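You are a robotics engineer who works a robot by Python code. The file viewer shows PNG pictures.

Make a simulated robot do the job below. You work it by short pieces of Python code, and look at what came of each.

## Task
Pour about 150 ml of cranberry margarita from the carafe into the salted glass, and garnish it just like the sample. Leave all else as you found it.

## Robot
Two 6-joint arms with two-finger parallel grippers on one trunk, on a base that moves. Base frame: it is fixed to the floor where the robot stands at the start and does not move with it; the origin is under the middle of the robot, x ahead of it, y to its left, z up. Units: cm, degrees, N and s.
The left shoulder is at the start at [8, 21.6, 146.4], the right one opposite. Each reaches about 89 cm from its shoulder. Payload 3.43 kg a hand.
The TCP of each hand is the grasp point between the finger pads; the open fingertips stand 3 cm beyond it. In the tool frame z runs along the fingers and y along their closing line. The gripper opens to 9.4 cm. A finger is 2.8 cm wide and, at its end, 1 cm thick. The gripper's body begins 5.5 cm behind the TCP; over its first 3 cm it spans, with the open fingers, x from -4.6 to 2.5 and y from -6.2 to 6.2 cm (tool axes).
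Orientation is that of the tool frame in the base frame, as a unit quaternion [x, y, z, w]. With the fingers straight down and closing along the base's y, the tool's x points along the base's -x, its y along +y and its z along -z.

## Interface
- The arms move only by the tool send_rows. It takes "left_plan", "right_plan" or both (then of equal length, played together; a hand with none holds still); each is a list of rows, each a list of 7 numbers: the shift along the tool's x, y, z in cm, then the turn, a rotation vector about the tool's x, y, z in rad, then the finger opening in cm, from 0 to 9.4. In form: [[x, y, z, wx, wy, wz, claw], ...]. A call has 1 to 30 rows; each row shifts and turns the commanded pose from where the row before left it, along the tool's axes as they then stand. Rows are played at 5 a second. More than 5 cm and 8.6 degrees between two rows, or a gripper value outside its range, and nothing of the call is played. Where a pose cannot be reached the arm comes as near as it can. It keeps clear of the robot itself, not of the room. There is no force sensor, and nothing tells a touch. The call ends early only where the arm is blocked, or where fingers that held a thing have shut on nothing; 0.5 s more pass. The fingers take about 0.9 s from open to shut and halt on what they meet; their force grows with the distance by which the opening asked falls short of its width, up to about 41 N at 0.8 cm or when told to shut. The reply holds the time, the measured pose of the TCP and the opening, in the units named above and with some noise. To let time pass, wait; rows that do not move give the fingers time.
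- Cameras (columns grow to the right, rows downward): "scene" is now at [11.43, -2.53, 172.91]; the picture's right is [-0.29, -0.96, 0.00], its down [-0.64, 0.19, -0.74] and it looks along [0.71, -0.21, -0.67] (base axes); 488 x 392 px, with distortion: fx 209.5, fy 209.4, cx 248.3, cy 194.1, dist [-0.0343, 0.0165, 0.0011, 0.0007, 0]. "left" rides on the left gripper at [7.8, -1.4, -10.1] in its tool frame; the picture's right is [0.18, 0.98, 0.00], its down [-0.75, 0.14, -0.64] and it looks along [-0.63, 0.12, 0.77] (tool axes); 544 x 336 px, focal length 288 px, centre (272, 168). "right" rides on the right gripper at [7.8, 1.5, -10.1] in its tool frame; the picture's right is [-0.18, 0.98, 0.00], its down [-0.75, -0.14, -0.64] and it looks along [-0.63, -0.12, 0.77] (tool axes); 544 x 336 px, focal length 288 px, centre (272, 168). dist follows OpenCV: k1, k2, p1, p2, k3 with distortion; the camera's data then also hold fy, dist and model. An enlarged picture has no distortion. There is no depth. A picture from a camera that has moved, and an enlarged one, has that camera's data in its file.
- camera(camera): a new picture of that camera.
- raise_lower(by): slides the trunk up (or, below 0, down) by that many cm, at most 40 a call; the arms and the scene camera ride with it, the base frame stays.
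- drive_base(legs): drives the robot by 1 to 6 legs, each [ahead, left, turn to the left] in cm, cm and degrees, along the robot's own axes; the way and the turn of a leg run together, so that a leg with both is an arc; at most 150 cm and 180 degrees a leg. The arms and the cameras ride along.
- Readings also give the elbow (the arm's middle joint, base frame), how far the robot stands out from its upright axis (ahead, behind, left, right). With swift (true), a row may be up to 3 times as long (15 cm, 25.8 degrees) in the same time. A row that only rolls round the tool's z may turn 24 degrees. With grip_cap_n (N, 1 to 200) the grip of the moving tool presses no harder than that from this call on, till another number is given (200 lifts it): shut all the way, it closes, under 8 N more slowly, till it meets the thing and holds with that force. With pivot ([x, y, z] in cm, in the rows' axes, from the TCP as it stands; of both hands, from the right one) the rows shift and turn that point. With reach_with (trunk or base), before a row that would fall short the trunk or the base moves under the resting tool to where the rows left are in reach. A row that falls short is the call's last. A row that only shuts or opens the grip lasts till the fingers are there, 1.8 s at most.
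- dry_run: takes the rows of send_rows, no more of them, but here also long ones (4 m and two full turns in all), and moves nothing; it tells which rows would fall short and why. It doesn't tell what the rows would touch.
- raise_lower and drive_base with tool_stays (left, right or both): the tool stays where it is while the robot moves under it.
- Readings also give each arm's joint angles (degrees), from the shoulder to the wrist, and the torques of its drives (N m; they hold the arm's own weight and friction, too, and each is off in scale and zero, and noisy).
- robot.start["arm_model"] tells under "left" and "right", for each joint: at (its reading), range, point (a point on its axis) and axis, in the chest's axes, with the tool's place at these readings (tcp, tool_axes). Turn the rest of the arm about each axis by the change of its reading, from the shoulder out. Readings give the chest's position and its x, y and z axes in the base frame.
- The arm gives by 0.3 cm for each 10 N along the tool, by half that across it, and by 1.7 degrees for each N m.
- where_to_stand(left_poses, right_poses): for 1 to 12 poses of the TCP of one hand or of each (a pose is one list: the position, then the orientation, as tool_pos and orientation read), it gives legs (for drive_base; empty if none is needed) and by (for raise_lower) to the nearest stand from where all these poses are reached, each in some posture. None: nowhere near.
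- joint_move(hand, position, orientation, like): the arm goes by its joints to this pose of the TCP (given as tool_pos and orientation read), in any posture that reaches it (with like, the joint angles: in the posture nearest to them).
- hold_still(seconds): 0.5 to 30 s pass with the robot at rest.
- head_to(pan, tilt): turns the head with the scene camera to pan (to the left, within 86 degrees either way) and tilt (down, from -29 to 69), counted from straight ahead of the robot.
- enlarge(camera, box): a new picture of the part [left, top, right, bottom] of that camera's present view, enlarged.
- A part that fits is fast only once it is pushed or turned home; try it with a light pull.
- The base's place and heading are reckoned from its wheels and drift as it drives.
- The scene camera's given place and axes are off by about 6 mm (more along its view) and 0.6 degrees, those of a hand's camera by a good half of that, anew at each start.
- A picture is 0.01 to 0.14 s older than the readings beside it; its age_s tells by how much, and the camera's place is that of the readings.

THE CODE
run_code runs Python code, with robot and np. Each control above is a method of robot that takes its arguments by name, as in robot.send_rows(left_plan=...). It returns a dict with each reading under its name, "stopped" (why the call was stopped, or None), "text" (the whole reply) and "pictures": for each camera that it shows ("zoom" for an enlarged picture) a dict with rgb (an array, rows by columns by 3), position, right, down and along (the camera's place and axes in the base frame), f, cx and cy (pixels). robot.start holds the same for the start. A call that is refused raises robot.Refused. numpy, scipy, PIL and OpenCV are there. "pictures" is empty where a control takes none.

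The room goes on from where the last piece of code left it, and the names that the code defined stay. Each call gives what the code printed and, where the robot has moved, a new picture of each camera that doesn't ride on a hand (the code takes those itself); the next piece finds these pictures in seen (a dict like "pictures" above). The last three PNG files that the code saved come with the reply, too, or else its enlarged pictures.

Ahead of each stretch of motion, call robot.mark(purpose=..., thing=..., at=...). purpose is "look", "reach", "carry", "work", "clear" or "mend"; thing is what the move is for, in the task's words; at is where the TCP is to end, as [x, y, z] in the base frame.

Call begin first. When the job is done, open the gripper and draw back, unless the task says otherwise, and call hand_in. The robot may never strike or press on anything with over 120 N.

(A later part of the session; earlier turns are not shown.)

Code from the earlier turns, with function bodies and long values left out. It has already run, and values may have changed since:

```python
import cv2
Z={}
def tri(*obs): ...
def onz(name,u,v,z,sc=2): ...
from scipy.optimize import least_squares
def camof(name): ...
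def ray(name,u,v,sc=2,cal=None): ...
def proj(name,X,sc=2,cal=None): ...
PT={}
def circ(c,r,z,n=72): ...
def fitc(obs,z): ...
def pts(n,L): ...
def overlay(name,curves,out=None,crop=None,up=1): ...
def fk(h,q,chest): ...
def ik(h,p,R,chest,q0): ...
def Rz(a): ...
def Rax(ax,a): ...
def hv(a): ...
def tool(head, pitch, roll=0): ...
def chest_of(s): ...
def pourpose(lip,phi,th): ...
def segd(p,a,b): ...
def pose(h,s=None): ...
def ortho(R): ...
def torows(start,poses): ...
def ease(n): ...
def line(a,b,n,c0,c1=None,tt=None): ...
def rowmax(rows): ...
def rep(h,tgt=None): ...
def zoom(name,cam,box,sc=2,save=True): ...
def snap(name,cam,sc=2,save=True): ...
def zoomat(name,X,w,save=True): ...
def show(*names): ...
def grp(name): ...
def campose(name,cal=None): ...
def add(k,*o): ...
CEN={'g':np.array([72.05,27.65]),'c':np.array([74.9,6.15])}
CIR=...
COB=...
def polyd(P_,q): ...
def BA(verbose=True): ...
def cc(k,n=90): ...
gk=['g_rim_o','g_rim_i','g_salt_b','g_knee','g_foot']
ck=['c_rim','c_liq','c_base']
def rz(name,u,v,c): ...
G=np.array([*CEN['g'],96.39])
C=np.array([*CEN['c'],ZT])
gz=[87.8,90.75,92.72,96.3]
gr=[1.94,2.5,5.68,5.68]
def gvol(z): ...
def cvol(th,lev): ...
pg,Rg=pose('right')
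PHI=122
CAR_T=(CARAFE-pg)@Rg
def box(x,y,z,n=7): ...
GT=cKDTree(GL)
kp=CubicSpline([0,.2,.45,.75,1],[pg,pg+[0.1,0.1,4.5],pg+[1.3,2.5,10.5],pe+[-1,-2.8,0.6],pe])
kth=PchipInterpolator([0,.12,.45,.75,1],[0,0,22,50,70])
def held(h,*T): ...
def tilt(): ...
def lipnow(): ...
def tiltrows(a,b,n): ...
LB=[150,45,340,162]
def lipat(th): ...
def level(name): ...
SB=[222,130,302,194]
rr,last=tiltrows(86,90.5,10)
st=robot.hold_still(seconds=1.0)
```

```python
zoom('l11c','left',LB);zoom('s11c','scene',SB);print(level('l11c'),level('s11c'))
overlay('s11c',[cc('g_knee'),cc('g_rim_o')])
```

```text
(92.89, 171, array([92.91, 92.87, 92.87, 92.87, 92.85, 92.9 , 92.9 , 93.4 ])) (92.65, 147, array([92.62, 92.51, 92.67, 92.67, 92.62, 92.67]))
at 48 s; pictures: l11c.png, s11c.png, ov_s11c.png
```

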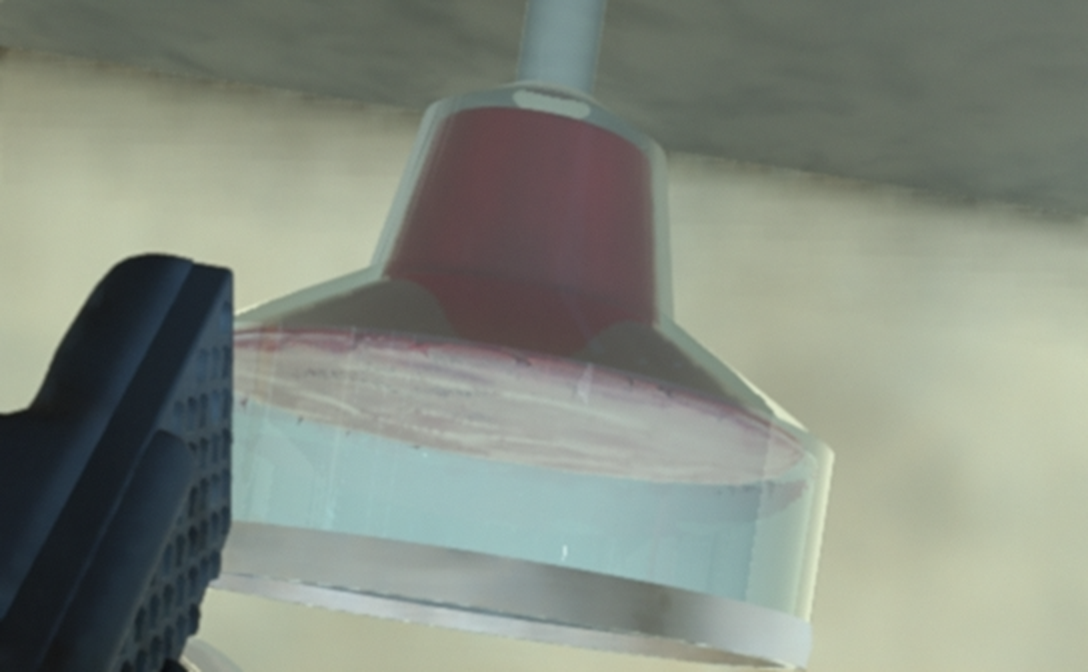

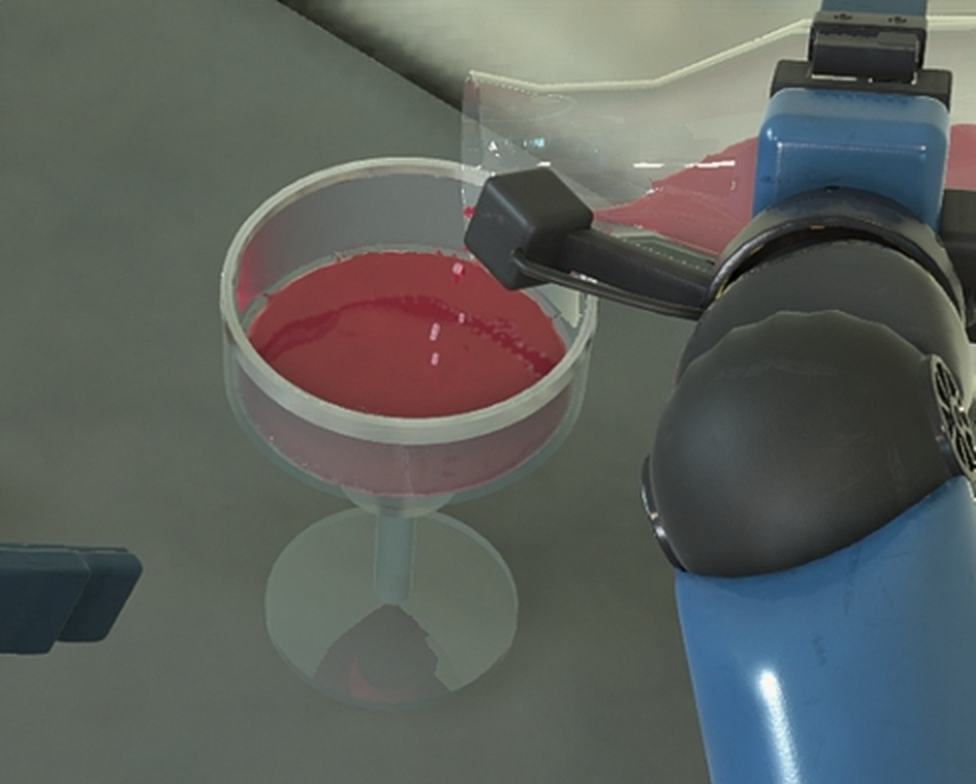

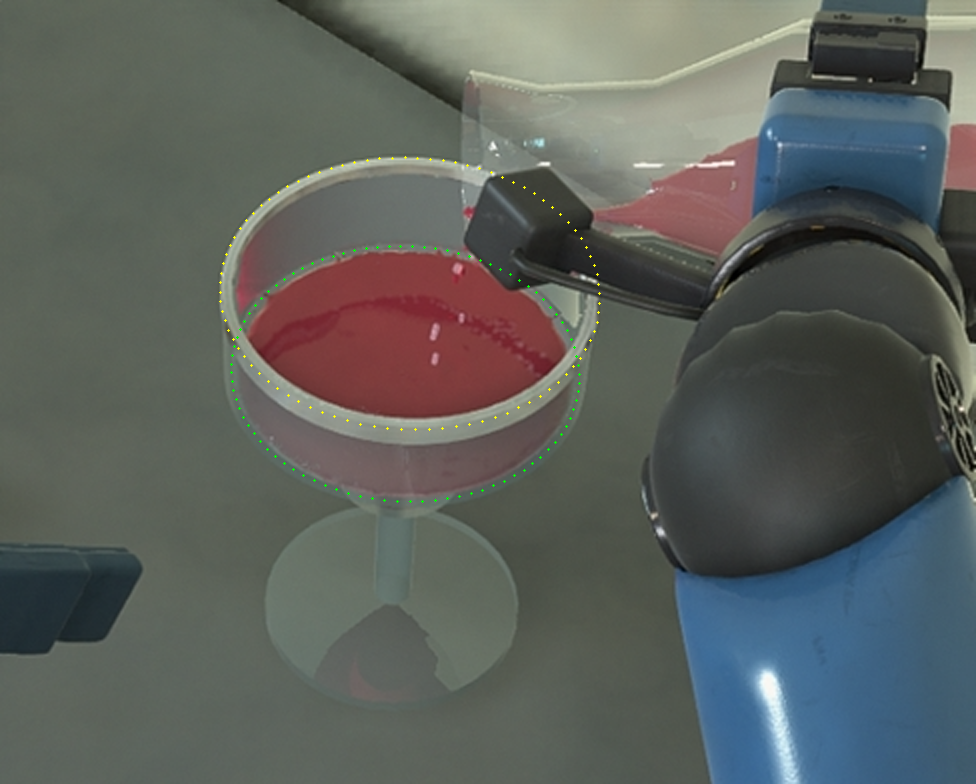

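```python
robot.mark(purpose='carry',thing='carafe',at=list(pg))
PP=[(*pourpose(lipat(t),PHI,t),0) for t in [88,84,80,76,73,70]]
for t in 1-np.interp(np.arange(1,22)/21,[0,.7,.85,1],[0,.84,.96,1]):
    ph=114+(PHI-114)*float(kth(t))/70;PP.append((kp(t),pourpose(G,ph,float(kth(t)))[1],0))
rr=torows(pourpose(lipat(90.5),PHI,90.5),PP);print(rowmax(rr))
st=robot.send_rows(right_plan=rr);rep('right',(pg,Rg));print(tilt())
zoom('l12_carafe','left',[0,0,243,150],save=False);overlay('l12_carafe',[cc(k) for k in ck]);zoom('s12','scene',SB);print(level('s12'))
```

```text
(np.float64(1.58), np.float64(5.69))
t=54.1 right [74.26  5.72 85.93] w=8.34 q=[-16.9, 19.2, 0.0, 67.3, 60.8, -30.0, 114.2] tq=[-0.21, 16.74, -0.14, 8.73, 0.76, 0.6, 0.03] stop=None chest=[7.4, 0.04, 130.42] err=[-0.04 -0.07  0.27] [ 0.16  0.14 -0.29]
0.21503835891337972
(93.03, 186, array([93.02, 93.03, 92.98, 92.98, 93.06, 93.14]))
at 54 s; pictures: scene, ov_l12_carafe.png, s12.png
```

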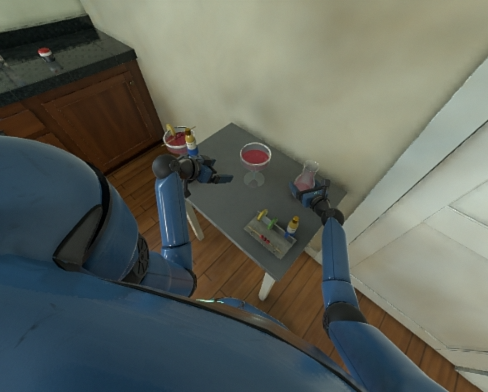

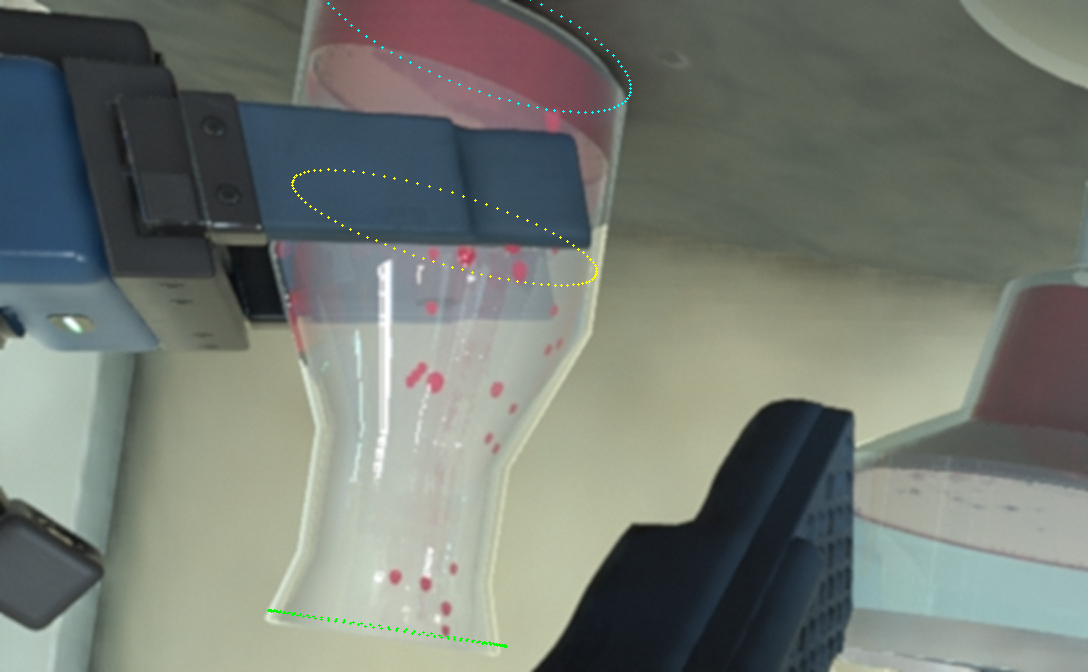

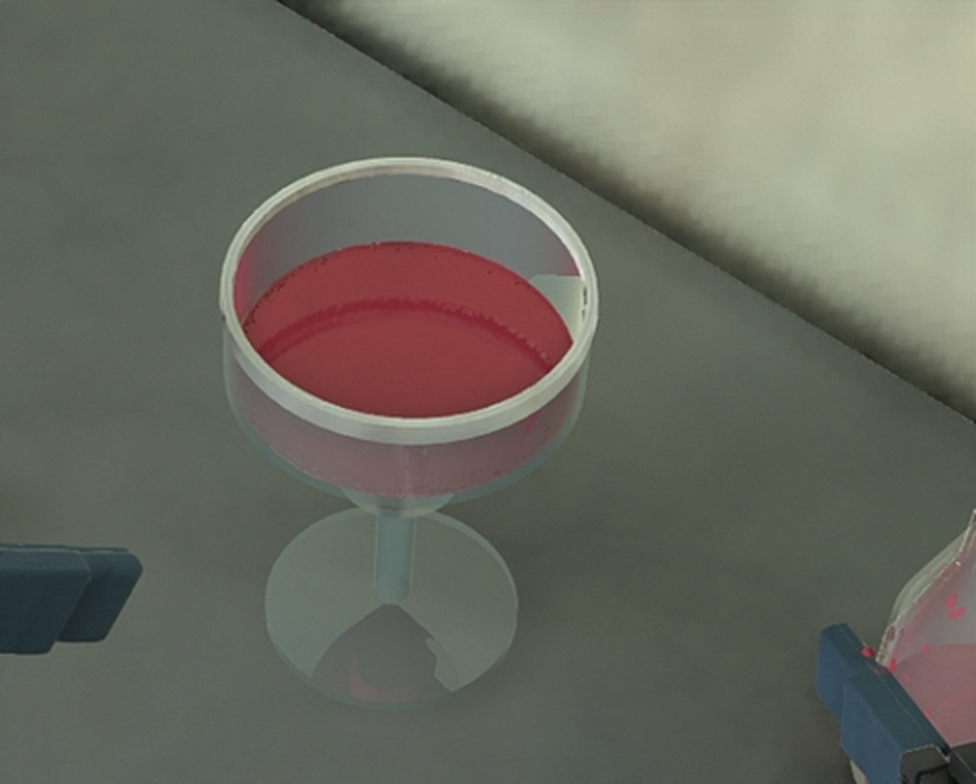

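```python
zoom('l12_glass','left',LB);zoom('l12_edge','left',[225,85,315,141]);zoom('l12_car','left',[50,0,160,68])
```

```text
at 54 s; pictures: l12_glass.png, l12_edge.png, l12_car.png
```

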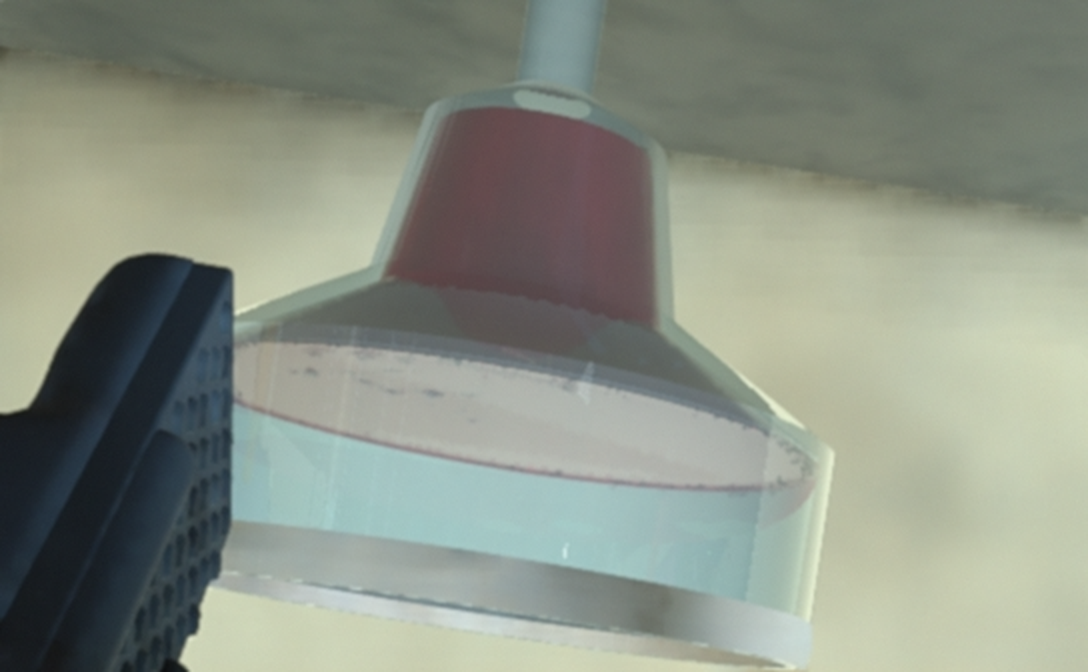

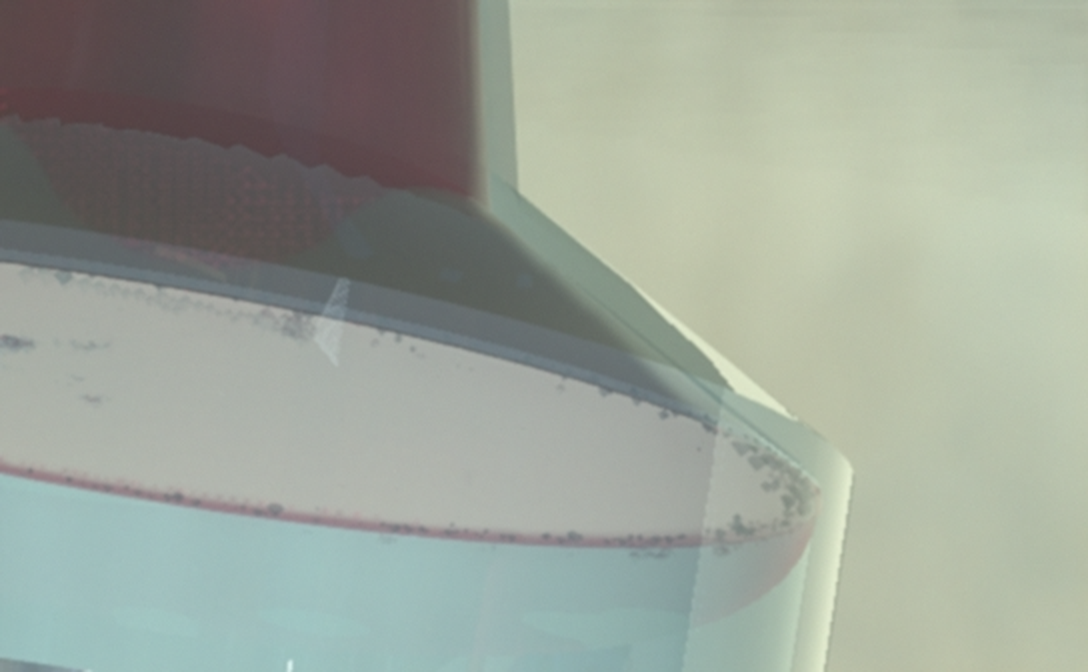

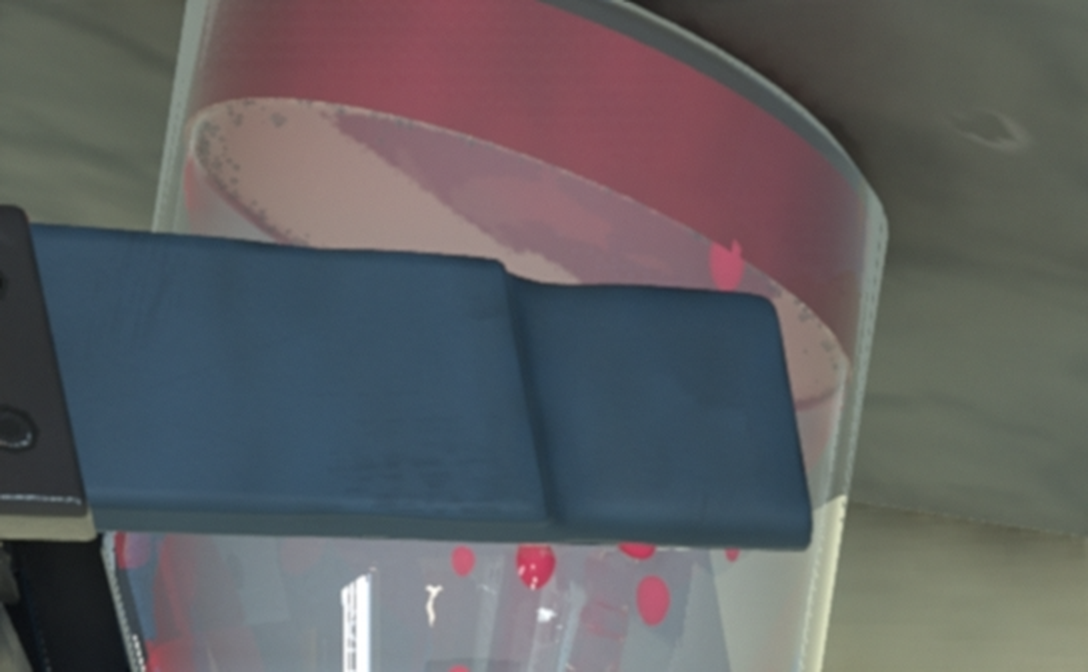

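```python
def oncyl(name,u,v,c,r,far=False):
    o,d=ray(name,u,v);e=o[:2]-c[:2];A=d[:2]@d[:2];B=e@d[:2];D=B*B-A*(e@e-r*r)
    t=(-B+(1 if far else -1)*np.sqrt(D))/A;return round(float((o+t*d)[2]),2)
print('before level',[oncyl('l4_carafe',u,v,C,3.77) for u,v in [(335,172),(450,195),(520,220)]],'bottom',[oncyl('l4_carafe',u,v,C,4.0) for u,v in [(585,35)]])
print('after level',[oncyl('l12_car',u,v,C,3.77) for u,v in [(270,97),(450,127),(600,183),(700,233)]],'liq bottom',[oncyl('l12_car',u,v,C,3.77) for u,v in [(560,5),(700,67)]],'bottom',[oncyl('l12_car',u,v,C,4.0) for u,v in [(630,3),(760,76)]])
print('rim',rz('l12_carafe',265,621,CEN['c']),rz('l12_carafe',498,654,CEN['c']))
print('glass near',[oncyl('l12_edge',u,v,G,5.68) for u,v in [(20,264),(300,312),(600,388)]],'knee line',[(oncyl('l12_edge',u,v,G,5.68),oncyl('l12_edge',u,v,G,5.93)) for u,v in [(20,222),(300,269),(600,347)]],'far',[oncyl('l12_edge',u,v,G,5.68,True) for u,v in [(20,476),(300,521),(600,546)]])
print('outer knee',rz('l12_edge',853,468,CEN['g']),'inner waist',rz('l12_edge',487,205,CEN['g']),'outer waist',rz('l12_edge',519,190,CEN['g']),'liq edge',rz('l12_edge',819,497,CEN['g']))
print('bottom',rz('l12_glass',439,126,CEN['g']),rz('l12_glass',652,163,CEN['g']),oncyl('l12_glass',545,111,G,1.94))
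```

```text
before level [85.66, 85.67, 85.65] bottom [79.97]
after level [82.27, 82.35, 82.43, 82.48] liq bottom [80.54, 80.53] bottom [80.29, 80.34]
rim (np.float64(2.96), np.float64(97.63)) (np.float64(2.74), np.float64(97.6))
glass near [93.05, 93.07, 93.08] knee line [(92.76, 92.82), (92.77, 92.82), (92.79, 92.85)] far [93.03, 93.03, 93.04]
outer knee (np.float64(5.87), np.float64(92.71)) inner waist (np.float64(2.44), np.float64(90.83)) outer waist (np.float64(2.69), np.float64(90.66)) liq edge (np.float64(5.62), np.float64(92.99))
bottom (np.float64(1.99), np.float64(87.95)) (np.float64(1.87), np.float64(87.88)) 87.96
at 54 s; pictures: none, as the robot has not moved
```

```python
a=pose('right');b=(a[0]+[0,0,-0.28],a[1])
st=robot.send_rows(right_plan=torows(a,line(a,b,2,0)));rep('right',(pg,Rg))
a=pose('right');b=(a[0]-a[1][:,2]*10.5,a[1])
robot.mark(purpose='clear',thing='carafe',at=list(b[0]))
st=robot.send_rows(right_plan=[[0,0,0,0,0,0,9.4]]+torows(a,line(a,b,8,9.4)));rep('right',b)
zoom('r13_carafe','right',[70,10,340,177],save=False);overlay('r13_carafe',[cc(k) for k in gk+ck]);zoom('l13_carafe','left',[0,0,243,150]);zoom('l13_glass','left',LB,save=False)
zoomat('s13_gc',[73,17,86],120);zoomat('s13_tray',[51,10,84],95,save=False);zoomat('s13_sample',[62,57,99],80,save=False)
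```

```text
t=54.7 right [74.13  5.76 85.56] w=8.34 q=[-16.9, 19.2, 0.0, 67.1, 61.2, -29.7, 113.6] tq=[-1.37, 13.38, 0.04, 6.76, 0.53, 0.08, 0.06] stop=None chest=[7.3, 0.06, 130.5] err=[-0.17 -0.03 -0.1 ] [-0.02 -0.01 -0.15]
t=57.8 right [66.8  -1.22 88.44] w=9.43 q=[-10.0, 3.7, 0.0, 93.1, 54.1, -41.3, 122.4] tq=[-0.18, 10.49, 0.29, 7.28, 0.75, 0.68, -0.06] stop=None chest=[7.3, 0.06, 130.5] err=[-0.14  0.01 -0.23] [0. 0. 0.]
at 58 s; pictures: scene, ov_r13_carafe.png, l13_carafe.png, s13_gc.png
```

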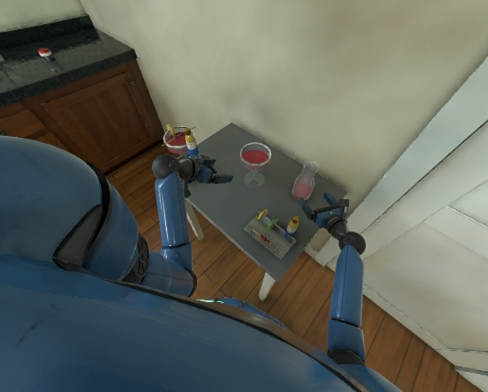

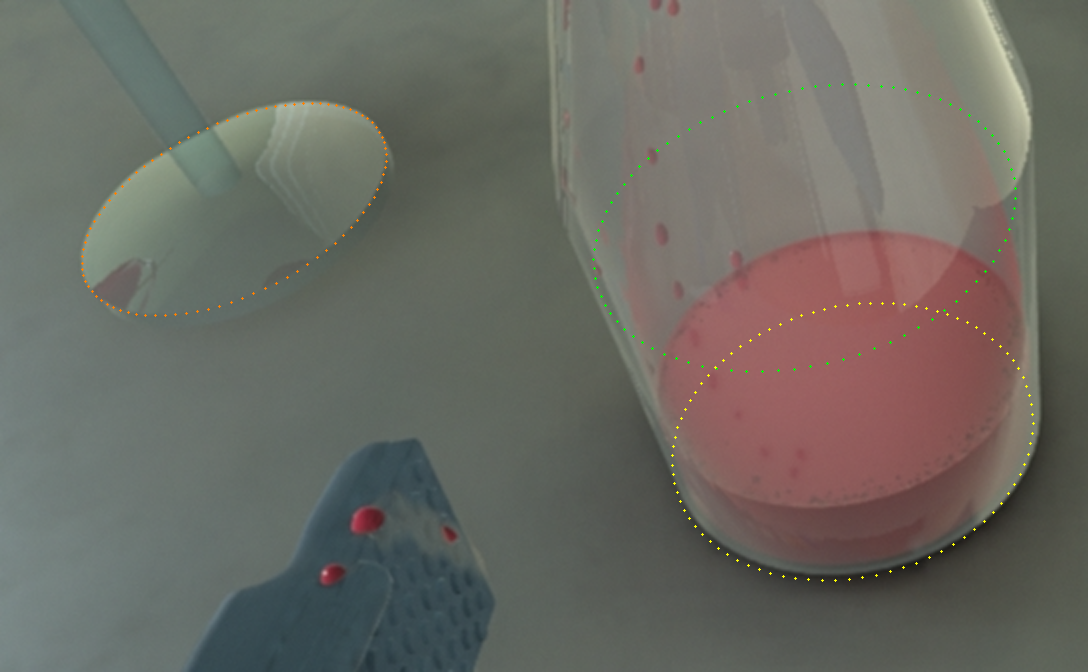

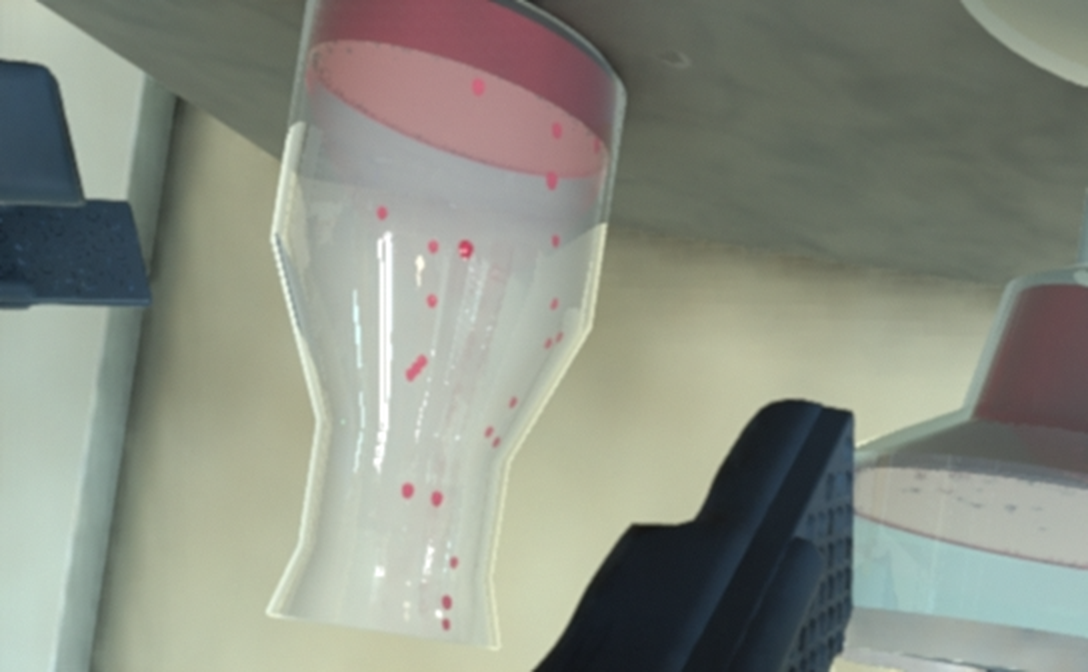

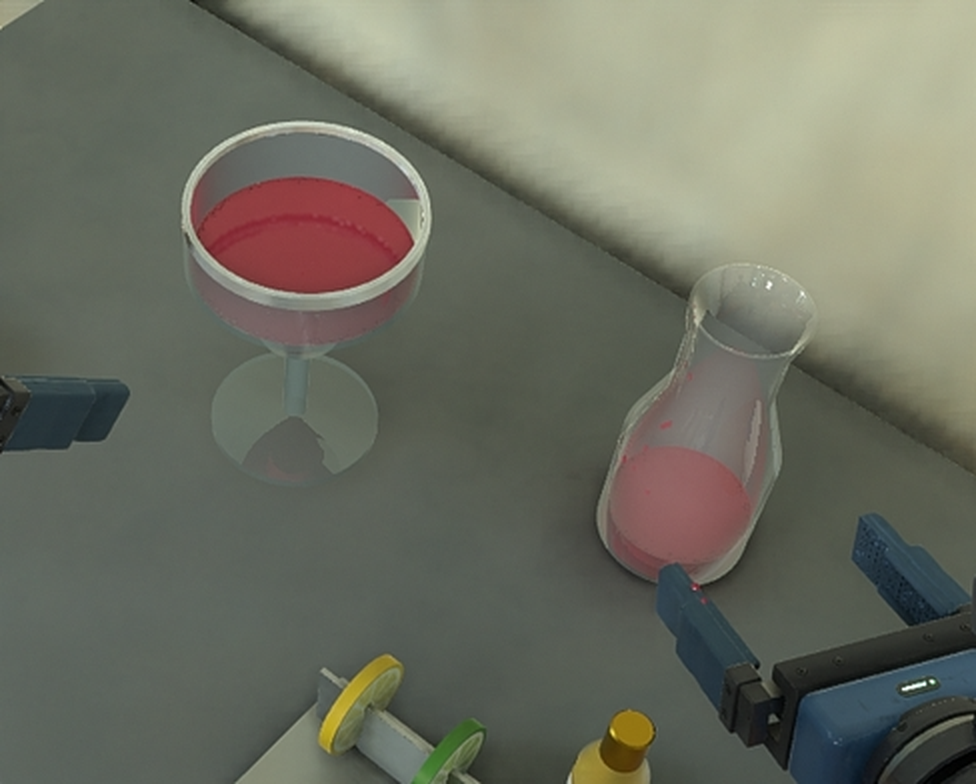

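```python
print('carafe level',[oncyl('l13_carafe',u,v,C,3.77) for u,v in [(352,40),(450,58),(530,92)]],rz('l13_carafe',267,614,CEN['c']),rz('l13_carafe',499,648,CEN['c']))
show('s13_sample')
rl,rr_=PT['rail_l'],PT['rail_r'];RH=np.degrees(np.arctan2(*(rl-rr_)[1::-1]));print('rail heading',RH,rl,rr_,PT['cap'],PT['sk_l'],PT['sk_r'])
S=np.array([*CEN['s'],100.05])
def az(p,c): d=p-c;return round(np.degrees(np.arctan2(d[1],d[0])),1),round(np.linalg.norm(d[:2]),2),round(d[2],2)
print('sample: cap',az(PT['scap'],S),'skewer',az(PT['ssk_a'],S),az(PT['ssk_b'],S),'lemon slit top',az(onz('s4_sample',351,208,100.05),S))
def wheel(c,hd,r,t,n=90):
    a=np.linspace(0,2*np.pi,n+1);ring=r*(np.cos(a)[:,None]*hv(hd-90)+np.sin(a)[:,None]*[0,0,1])
    return c+ring+hv(hd)*t/2,c+ring-hv(hd)*t/2
WO=[('l0_tray',0,[(768,452),(757,385),(781,280),(815,215),(850,181)]),('l0_tray',1,[(721,410),(738,305),(775,208),(812,163)]),
    ('s4_tray',0,[(342,300),(358,260),(390,218),(425,193)]),('s4_tray',1,[(356,315),(373,270),(405,228),(443,204),(443,232),(385,305)]),
    ('s_tray',0,[(258,445),(270,370),(265,497)]),('s_tray',1,[(333,375),(322,470),(293,506),(284,445),(295,372)])]
def fw(x): 
    W=wheel(x[:3],*x[3:]);return np.concatenate([polyd(proj(n,W[i]),np.array(L,float)) for n,i,L in WO])
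s=least_squares(fw,[54.3,15.3,84.6,75.5,2.5,.7]);LEM=s.x;print(LEM,s.fun)
U_=hv(RH-90);V_=hv(RH);print('lemon off rail',(LEM[:3]-rl)@U_,'bottle off rail',(PT['cap']-rl)@U_)
overlay('l0_tray',wheel(LEM[:3],*LEM[3:]));overlay('s13_tray',wheel(LEM[:3],*LEM[3:]))
```

```text
carafe level [82.2, 82.23, 82.3] (np.float64(2.96), np.float64(97.47)) (np.float64(2.72), np.float64(97.45))
rail heading 75.50660555749965 [54.89 17.67 84.59] [50.62  1.17 84.59] [54.24  3.31 92.35] [48.8  18.43 81.82] [44.92  2.87 81.82]
sample: cap (np.float64(-106.7), np.float64(8.32), np.float64(7.85)) skewer (np.float64(162.6), np.float64(7.97), np.float64(-0.03)) (np.float64(-15.6), np.float64(8.01), np.float64(-0.03)) lemon slit top (np.float64(77.8), np.float64(5.86), np.float64(0.0))
[54.14 15.2  84.35 75.91  2.72  0.62] [-1.52 -0.92 -5.11  1.01  0.44  2.17  0.75  1.13  0.81  1.03  1.97  2.1
  0.85 -0.05  0.43  0.76 -0.92  1.25 -1.61  2.26 -0.72  2.03 -0.24  0.23
  0.78 -3.34 -6.14]
lemon off rail -0.1076482828455744 bottle off rail 2.971660519984077
at 58 s; pictures: s13_sample.png, ov_l0_tray.png, ov_s13_tray.png
```

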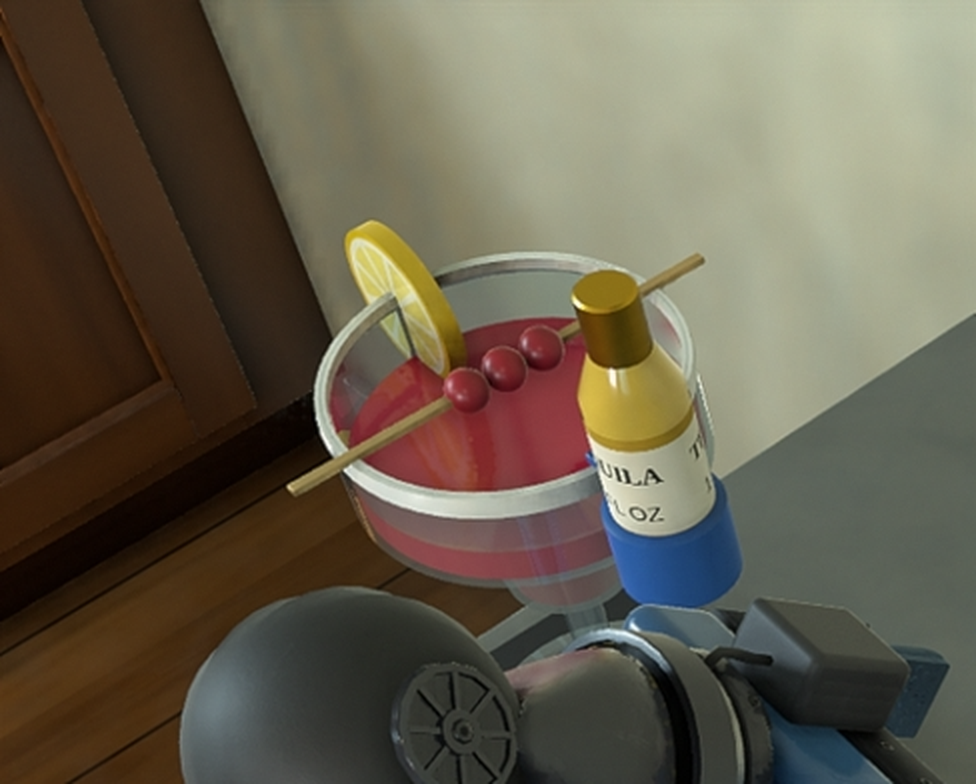

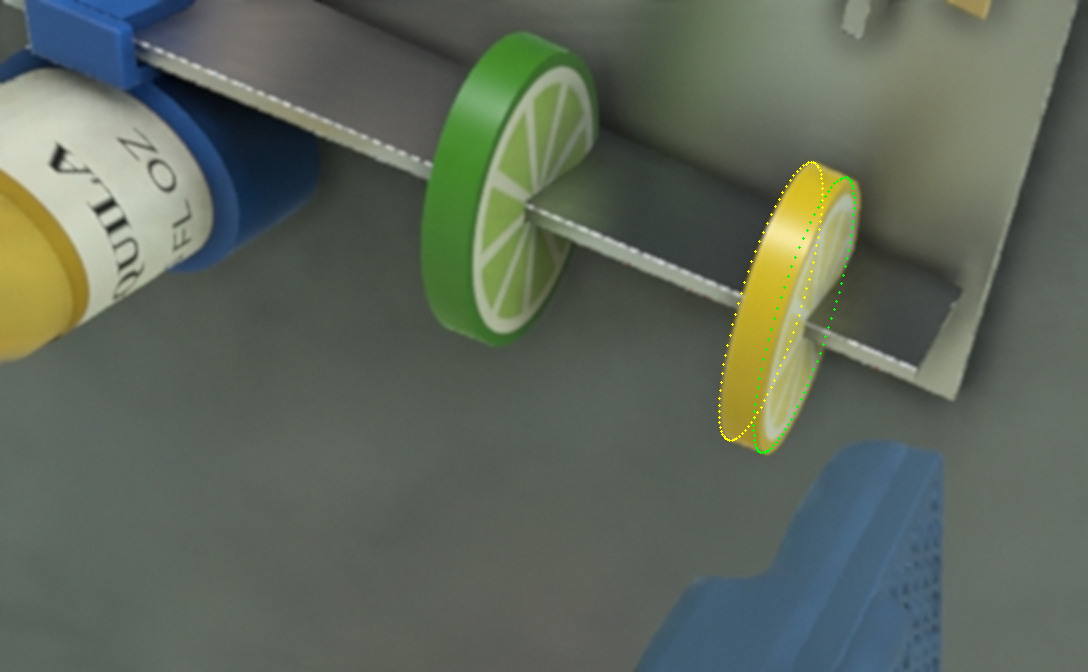

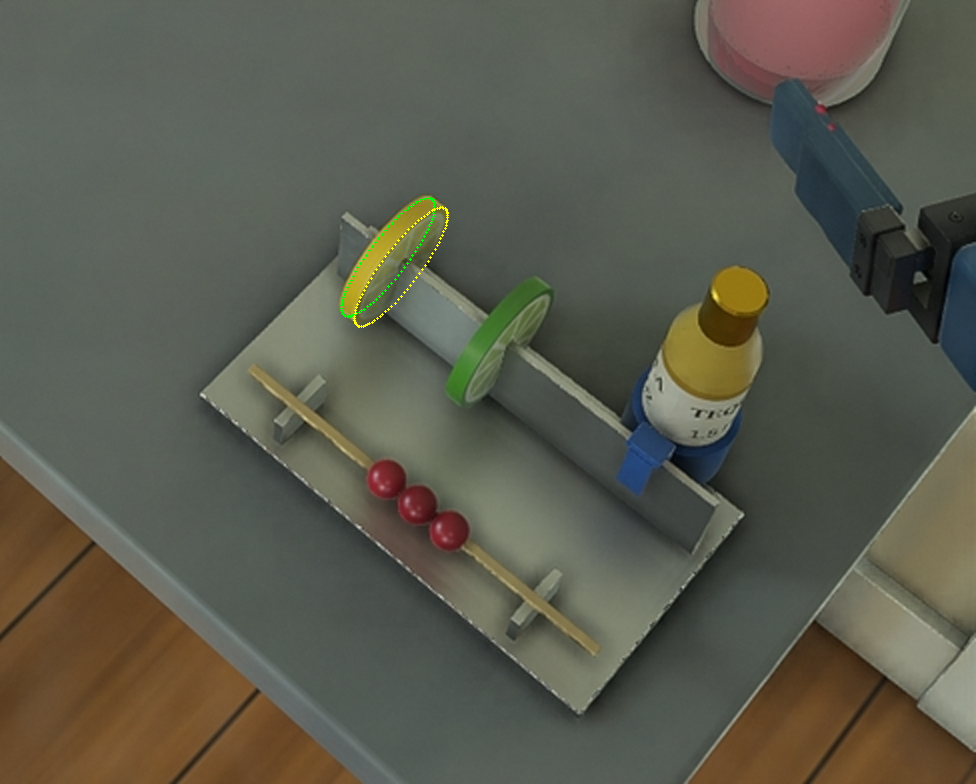

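```python
Rl=tool(RH-90,90);pl=np.array([*LEM[:2],84.59+0.65+3.0])
robot.mark(purpose='reach',thing='lemon wheel',at=list(pl))
st=robot.raise_lower(by=16);rep('left')
ch=chest_of(st)
rpark=(np.array([65,-13,102.]),tool(64,-3,180));print(ik('right',*rpark,ch,st['right_joint angles']))
pre=(pl+[0,0,5.5],Rl);n=16
LP=line(pose('left'),pre,n,9.4,3.6);LP=[(p+[0,0,3*np.sin(np.pi*t)],R,c) for (p,R,c),t in zip(LP,ease(n))]
lr=torows(pose('left'),LP);rr=torows(pose('right'),line(pose('right'),rpark,n,9.4));print(rowmax(lr),rowmax(rr))
d=robot.dry_run(left_plan=lr,right_plan=rr)['text'];print(d)
if 'every row is in reach' in d:
    st=robot.send_rows(left_plan=lr,right_plan=rr);rep('left',pre);rep('right',rpark)
    snap('L14','left');snap('R14','right');zoomat('l14_lemon',LEM[:3],200)
```

```text
t=60.3 left [ 56.23  35.12 113.29] w=9.41 q=[35.6, 1.9, 0.0, 125.5, 39.2, -92.6, -41.0] tq=[-0.02, 6.72, 0.03, 10.11, 0.9, 0.51, 0.17] stop=None chest=[7.21, 0.05, 146.33]
(array([ 13.73,  13.37,   0.  ,  63.15,  95.91, -78.69,  75.59]), np.float64(2.5537973634532785e-10))
(np.float64(2.47), np.float64(4.16)) (np.float64(1.0), np.float64(2.32))
every row is in reach
t=64.1 left [53.96 15.27 93.69] w=3.6 q=[-9.4, 6.3, 0.0, 96.7, -0.2, -103.1, -5.5] tq=[0.65, 7.21, 0.03, 10.53, 0.14, 0.09, 0.09] stop=None chest=[7.16, 0.03, 146.34] err=[-0.18  0.07 -0.05] [ 0.24  0.08 -0.21]
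t=64.1 right [ 64.8 -12.9 102. ] w=9.43 q=[13.6, 12.6, 0.0, 64.1, 95.9, -78.3, 76.1] tq=[-0.03, 11.47, -0.08, 6.59, 1.13, -0.22, -0.02] stop=None chest=[7.16, 0.03, 146.34] err=[-0.2  0.1  0. ] [ 0.11  0.2  -0.26]
at 64 s; pictures: scene, L14.png, R14.png, l14_lemon.png
```

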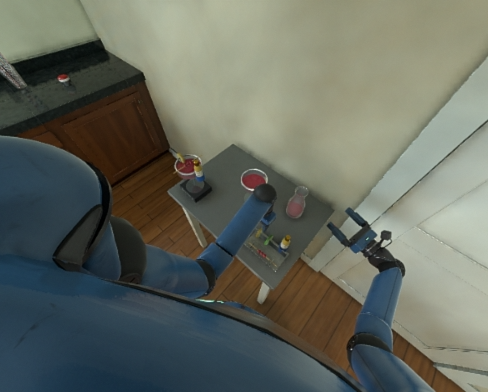

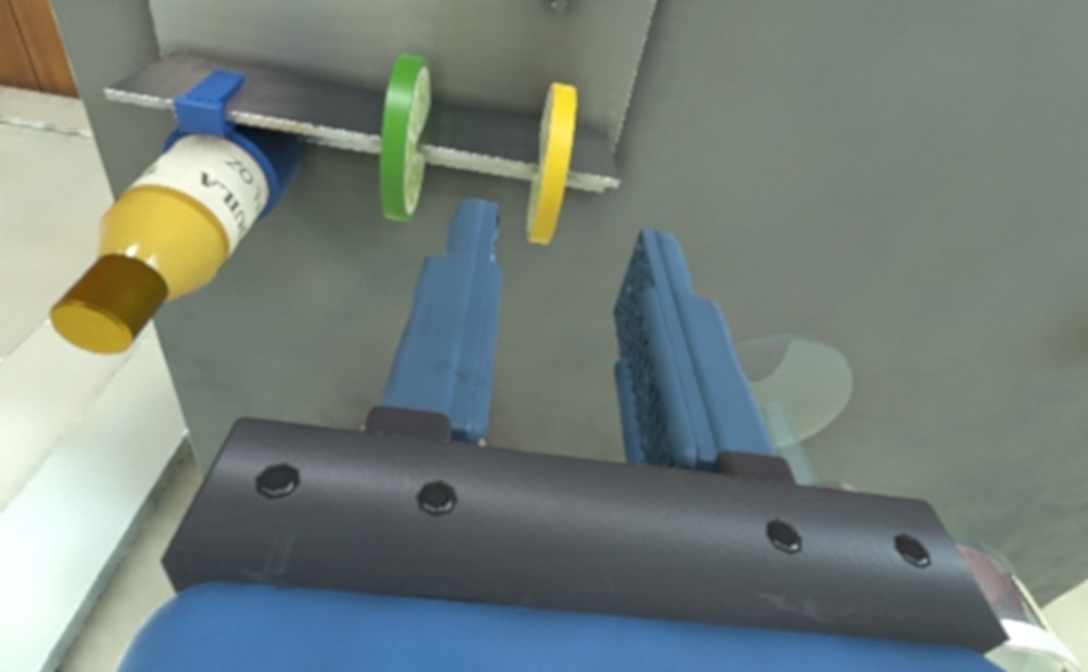

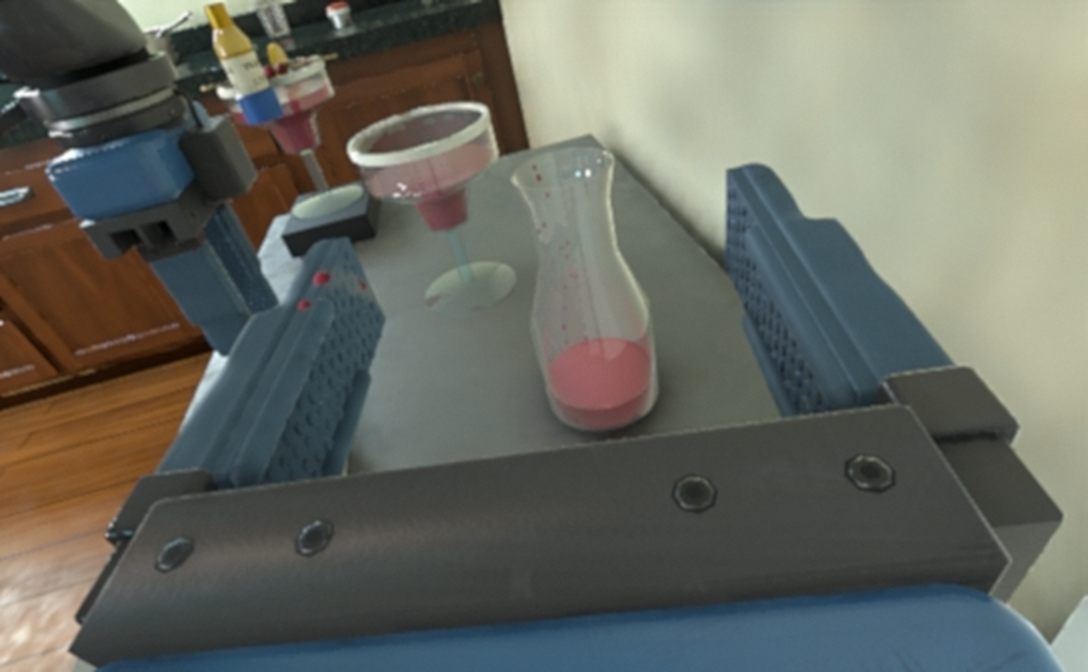

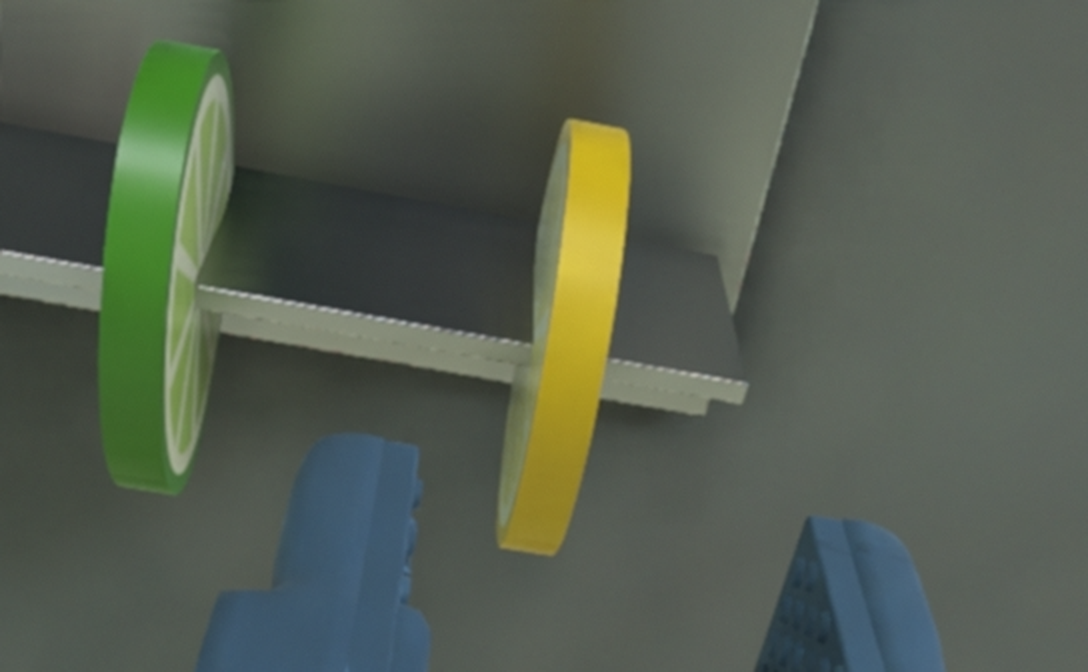

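```python
zoom('l14_bottle','left',[10,20,270,180]);zoomat('r14_glass',G-[0,0,1],110);zoomat('r14_sample',S+[0,0,0],120)
```

```text
at 64 s; pictures: l14_bottle.png, r14_glass.png, r14_sample.png
```

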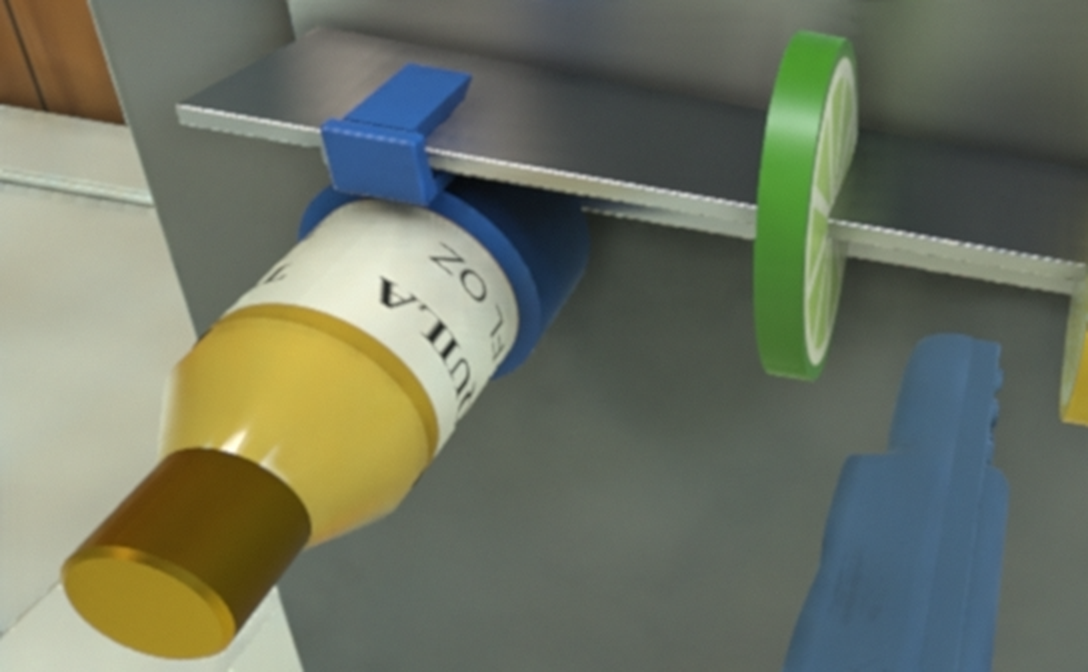

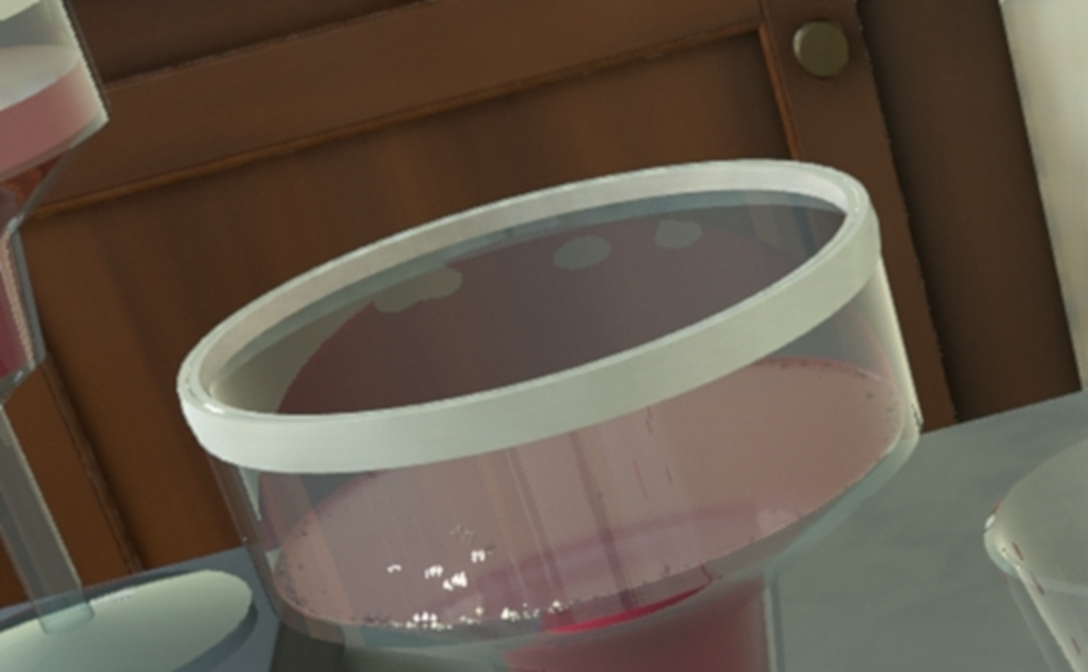

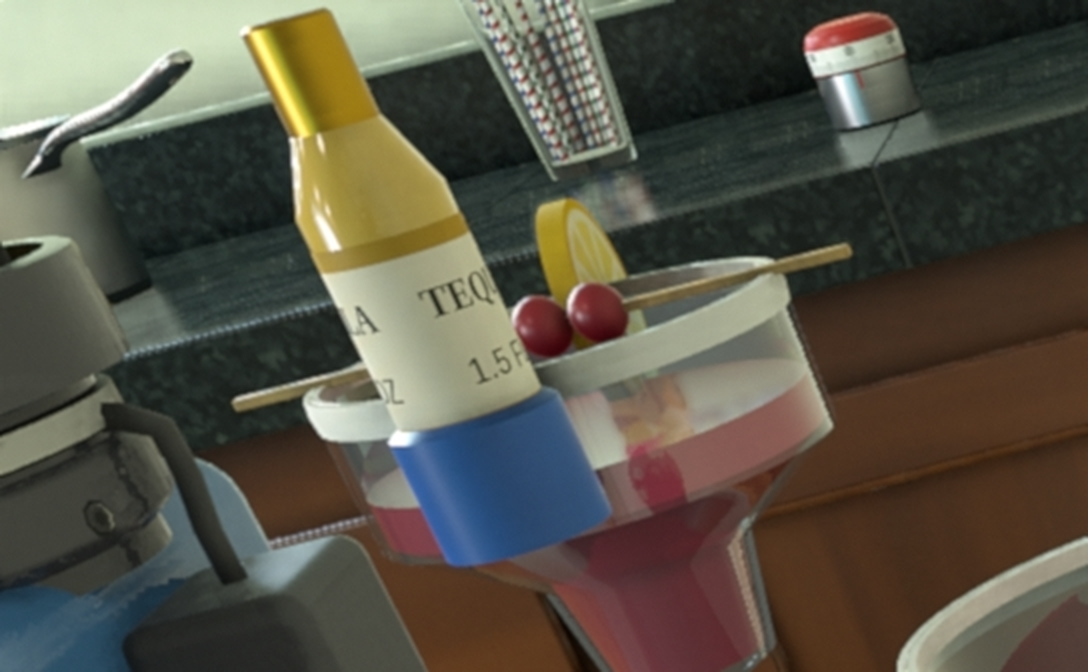

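```python
add('rail_l',('l14_lemon',745,393));add('tray_fl',('l14_lemon',706,415));add('rail_r',('l14_bottle',178,114));add('cap',('l14_bottle',146,606));add('rail_br',('l14_bottle',323,28))
add('ssk_a',('r14_sample',234,404));add('ssk_b',('r14_sample',849,251));add('scap',('r14_sample',285,18))
COB['g_rim_o']+=pts('r14_glass',[(177,385),(755,158),(450,214),(868,205)]);COB['g_rim_i']+=pts('r14_glass',[(310,414),(600,364)]);COB['g_salt_b']+=pts('r14_glass',[(305,473),(600,423)])
BA(False)
for k in ['rail_l','rail_r','cap','sk_l','sk_r','blk_b','scap','ssk_a','ssk_b']: print(k,PT[k])
print(CEN,CIR)
WO+=[('l14_lemon',1,[(569,120),(535,275),(498,535),(553,300),(528,420)]),('l14_lemon',0,[(631,160),(617,300),(596,425),(556,553)])]
s=least_squares(fw,LEM,loss='soft_l1');LEM=s.x;print(LEM,s.fun)
rl,rr_=PT['rail_l'],PT['rail_r'];RH=np.degrees(np.arctan2(*(rl-rr_)[1::-1]));U_=hv(RH-90);V_=hv(RH);print(RH,'lemon off rail',(LEM[:3]-rl)@U_)
p,R=pose('left')
def ontool(name,u,v,ax,val,P=None):
    p,R=P or pose('left');o,d=ray(name,u,v);o=R.T@(o-p);d=R.T@d;return o+d*(val-o[ax])/d[ax]
print('tips',[ontool(*a,2,3.0) for a in [('l14_lemon',418,446),('l14_lemon',809,517),('L14',614,311)]])
print('rail thickness',onz('l14_lemon',748,383,rl[2])-onz('l14_lemon',743,404,rl[2]))
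```

```text
cost 55.8107659191863
scene [ 0.52  0.16  0.37 -0.57  0.97  0.08] [0.11 0.11 0.11 0.06 0.07 0.07]
left [-0.18 -0.44 -0.41 -0.21 -0.18 -0.17] [0.09 0.06 0.08 0.11 0.13 0.08]
right [ 0.13 -0.12  0.08  0.01  0.03  0.63] [0.07 0.05 0.07 0.07 0.08 0.08]
odo [-0.15 -0.01 -0.01] [0.05 0.07 0.05]
[('l4_glass', 'g_knee', np.float64(3.1)), ('s1_tray', 'rail_br', np.float64(4.3)), ('r14_glass', 'g_rim_i', np.float64(3.6)), ('s_sample', 'blk_t', np.float64(3.1)), ('s4_glass', 'g_knee', np.float64(5.2))]
rail_l [54.83 17.61 84.78]
rail_r [50.54  1.13 84.79]
cap [54.18  3.28 92.49]
sk_l [48.76 18.38 81.99]
sk_r [44.87  2.86 81.99]
blk_b [55.52 51.81 79.99]
scap [ 60.18  48.48 107.74]
ssk_a [54.82 58.7  99.99]
ssk_b [70.2  54.18 99.97]
{'g': array([71.41, 27.22]), 'c': array([74.24,  5.9 ]), 's': array([62.48, 56.34])} {'g_rim_o': array([ 6.06, 96.45]), 'g_rim_i': array([ 5.67, 96.44]), 'g_salt_b': array([ 6.07, 95.66]), 'g_foot': array([ 4.71, 80.36]), 'g_knee': array([ 5.81, 92.68]), 'c_rim': array([ 2.92, 97.4 ]), 'c_liq': array([ 3.81, 85.77]), 'c_base': array([ 3.96, 80.04]), 's_rim_o': array([  6.06, 100.02]), 's_liq': array([ 5.76, 97.53]), 's_foot': array([ 4.71, 83.92])}
[54.09 15.21 84.52 75.67  2.68  0.7 ] [  0.21  -6.6  -11.4   -5.34   0.88   1.52  -0.23  -0.05  -0.03  -0.74
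  -0.74  -0.5   -0.58   0.2   -0.18   0.27  -0.39   2.    -0.59  -0.9
  -3.44  -0.73   0.62   1.28   1.11  -3.9   -6.42  -0.06  -5.04  -0.15
   1.48  -3.63   2.66   2.8    3.68   1.27]
75.4126672446874 lemon off rail -0.1061061449378711
tips [array([ 1.26, -1.67,  3.  ]), array([1.22, 2.11, 3.  ]), array([-1.51,  2.12,  3.  ])]
rail thickness [-0.29  0.06  0.  ]
at 64 s; pictures: none, as the robot has not moved
```

```python
FO=np.array([-0.135,0.22,0])
P14=pose('left')
Rl=tool(RH-90,90);pl=np.array([*LEM[:2],rl[2]+0.55+3.0])+0.05*U_-Rl@FO
robot.mark(purpose='reach',thing='lemon wheel',at=list(pl))
a=pose('left');st=robot.send_rows(left_plan=torows(a,line(a,(pl,Rl),7,3.6,2.2)));rep('left',(pl,Rl))
P15=pose('left');LZ=[180,40,420,188]
zoom('l15_lemon','left',LZ);zoom('l15_rail','left',[0,30,340,240]);zoomat('s15_lemon',LEM[:3],80)
```

```text
t=65.7 left [54.05 14.88 88.51] w=2.21 q=[-9.7, 6.1, 0.0, 87.5, 0.1, -93.8, -4.7] tq=[-0.5, 7.96, 0.05, 9.74, 0.06, 0.16, 0.16] stop=None chest=[7.19, 0.03, 146.34] err=[ 0.09 -0.13  0.18] [-0.1   0.13  0.22]
at 66 s; pictures: scene, l15_lemon.png, l15_rail.png, s15_lemon.png
```

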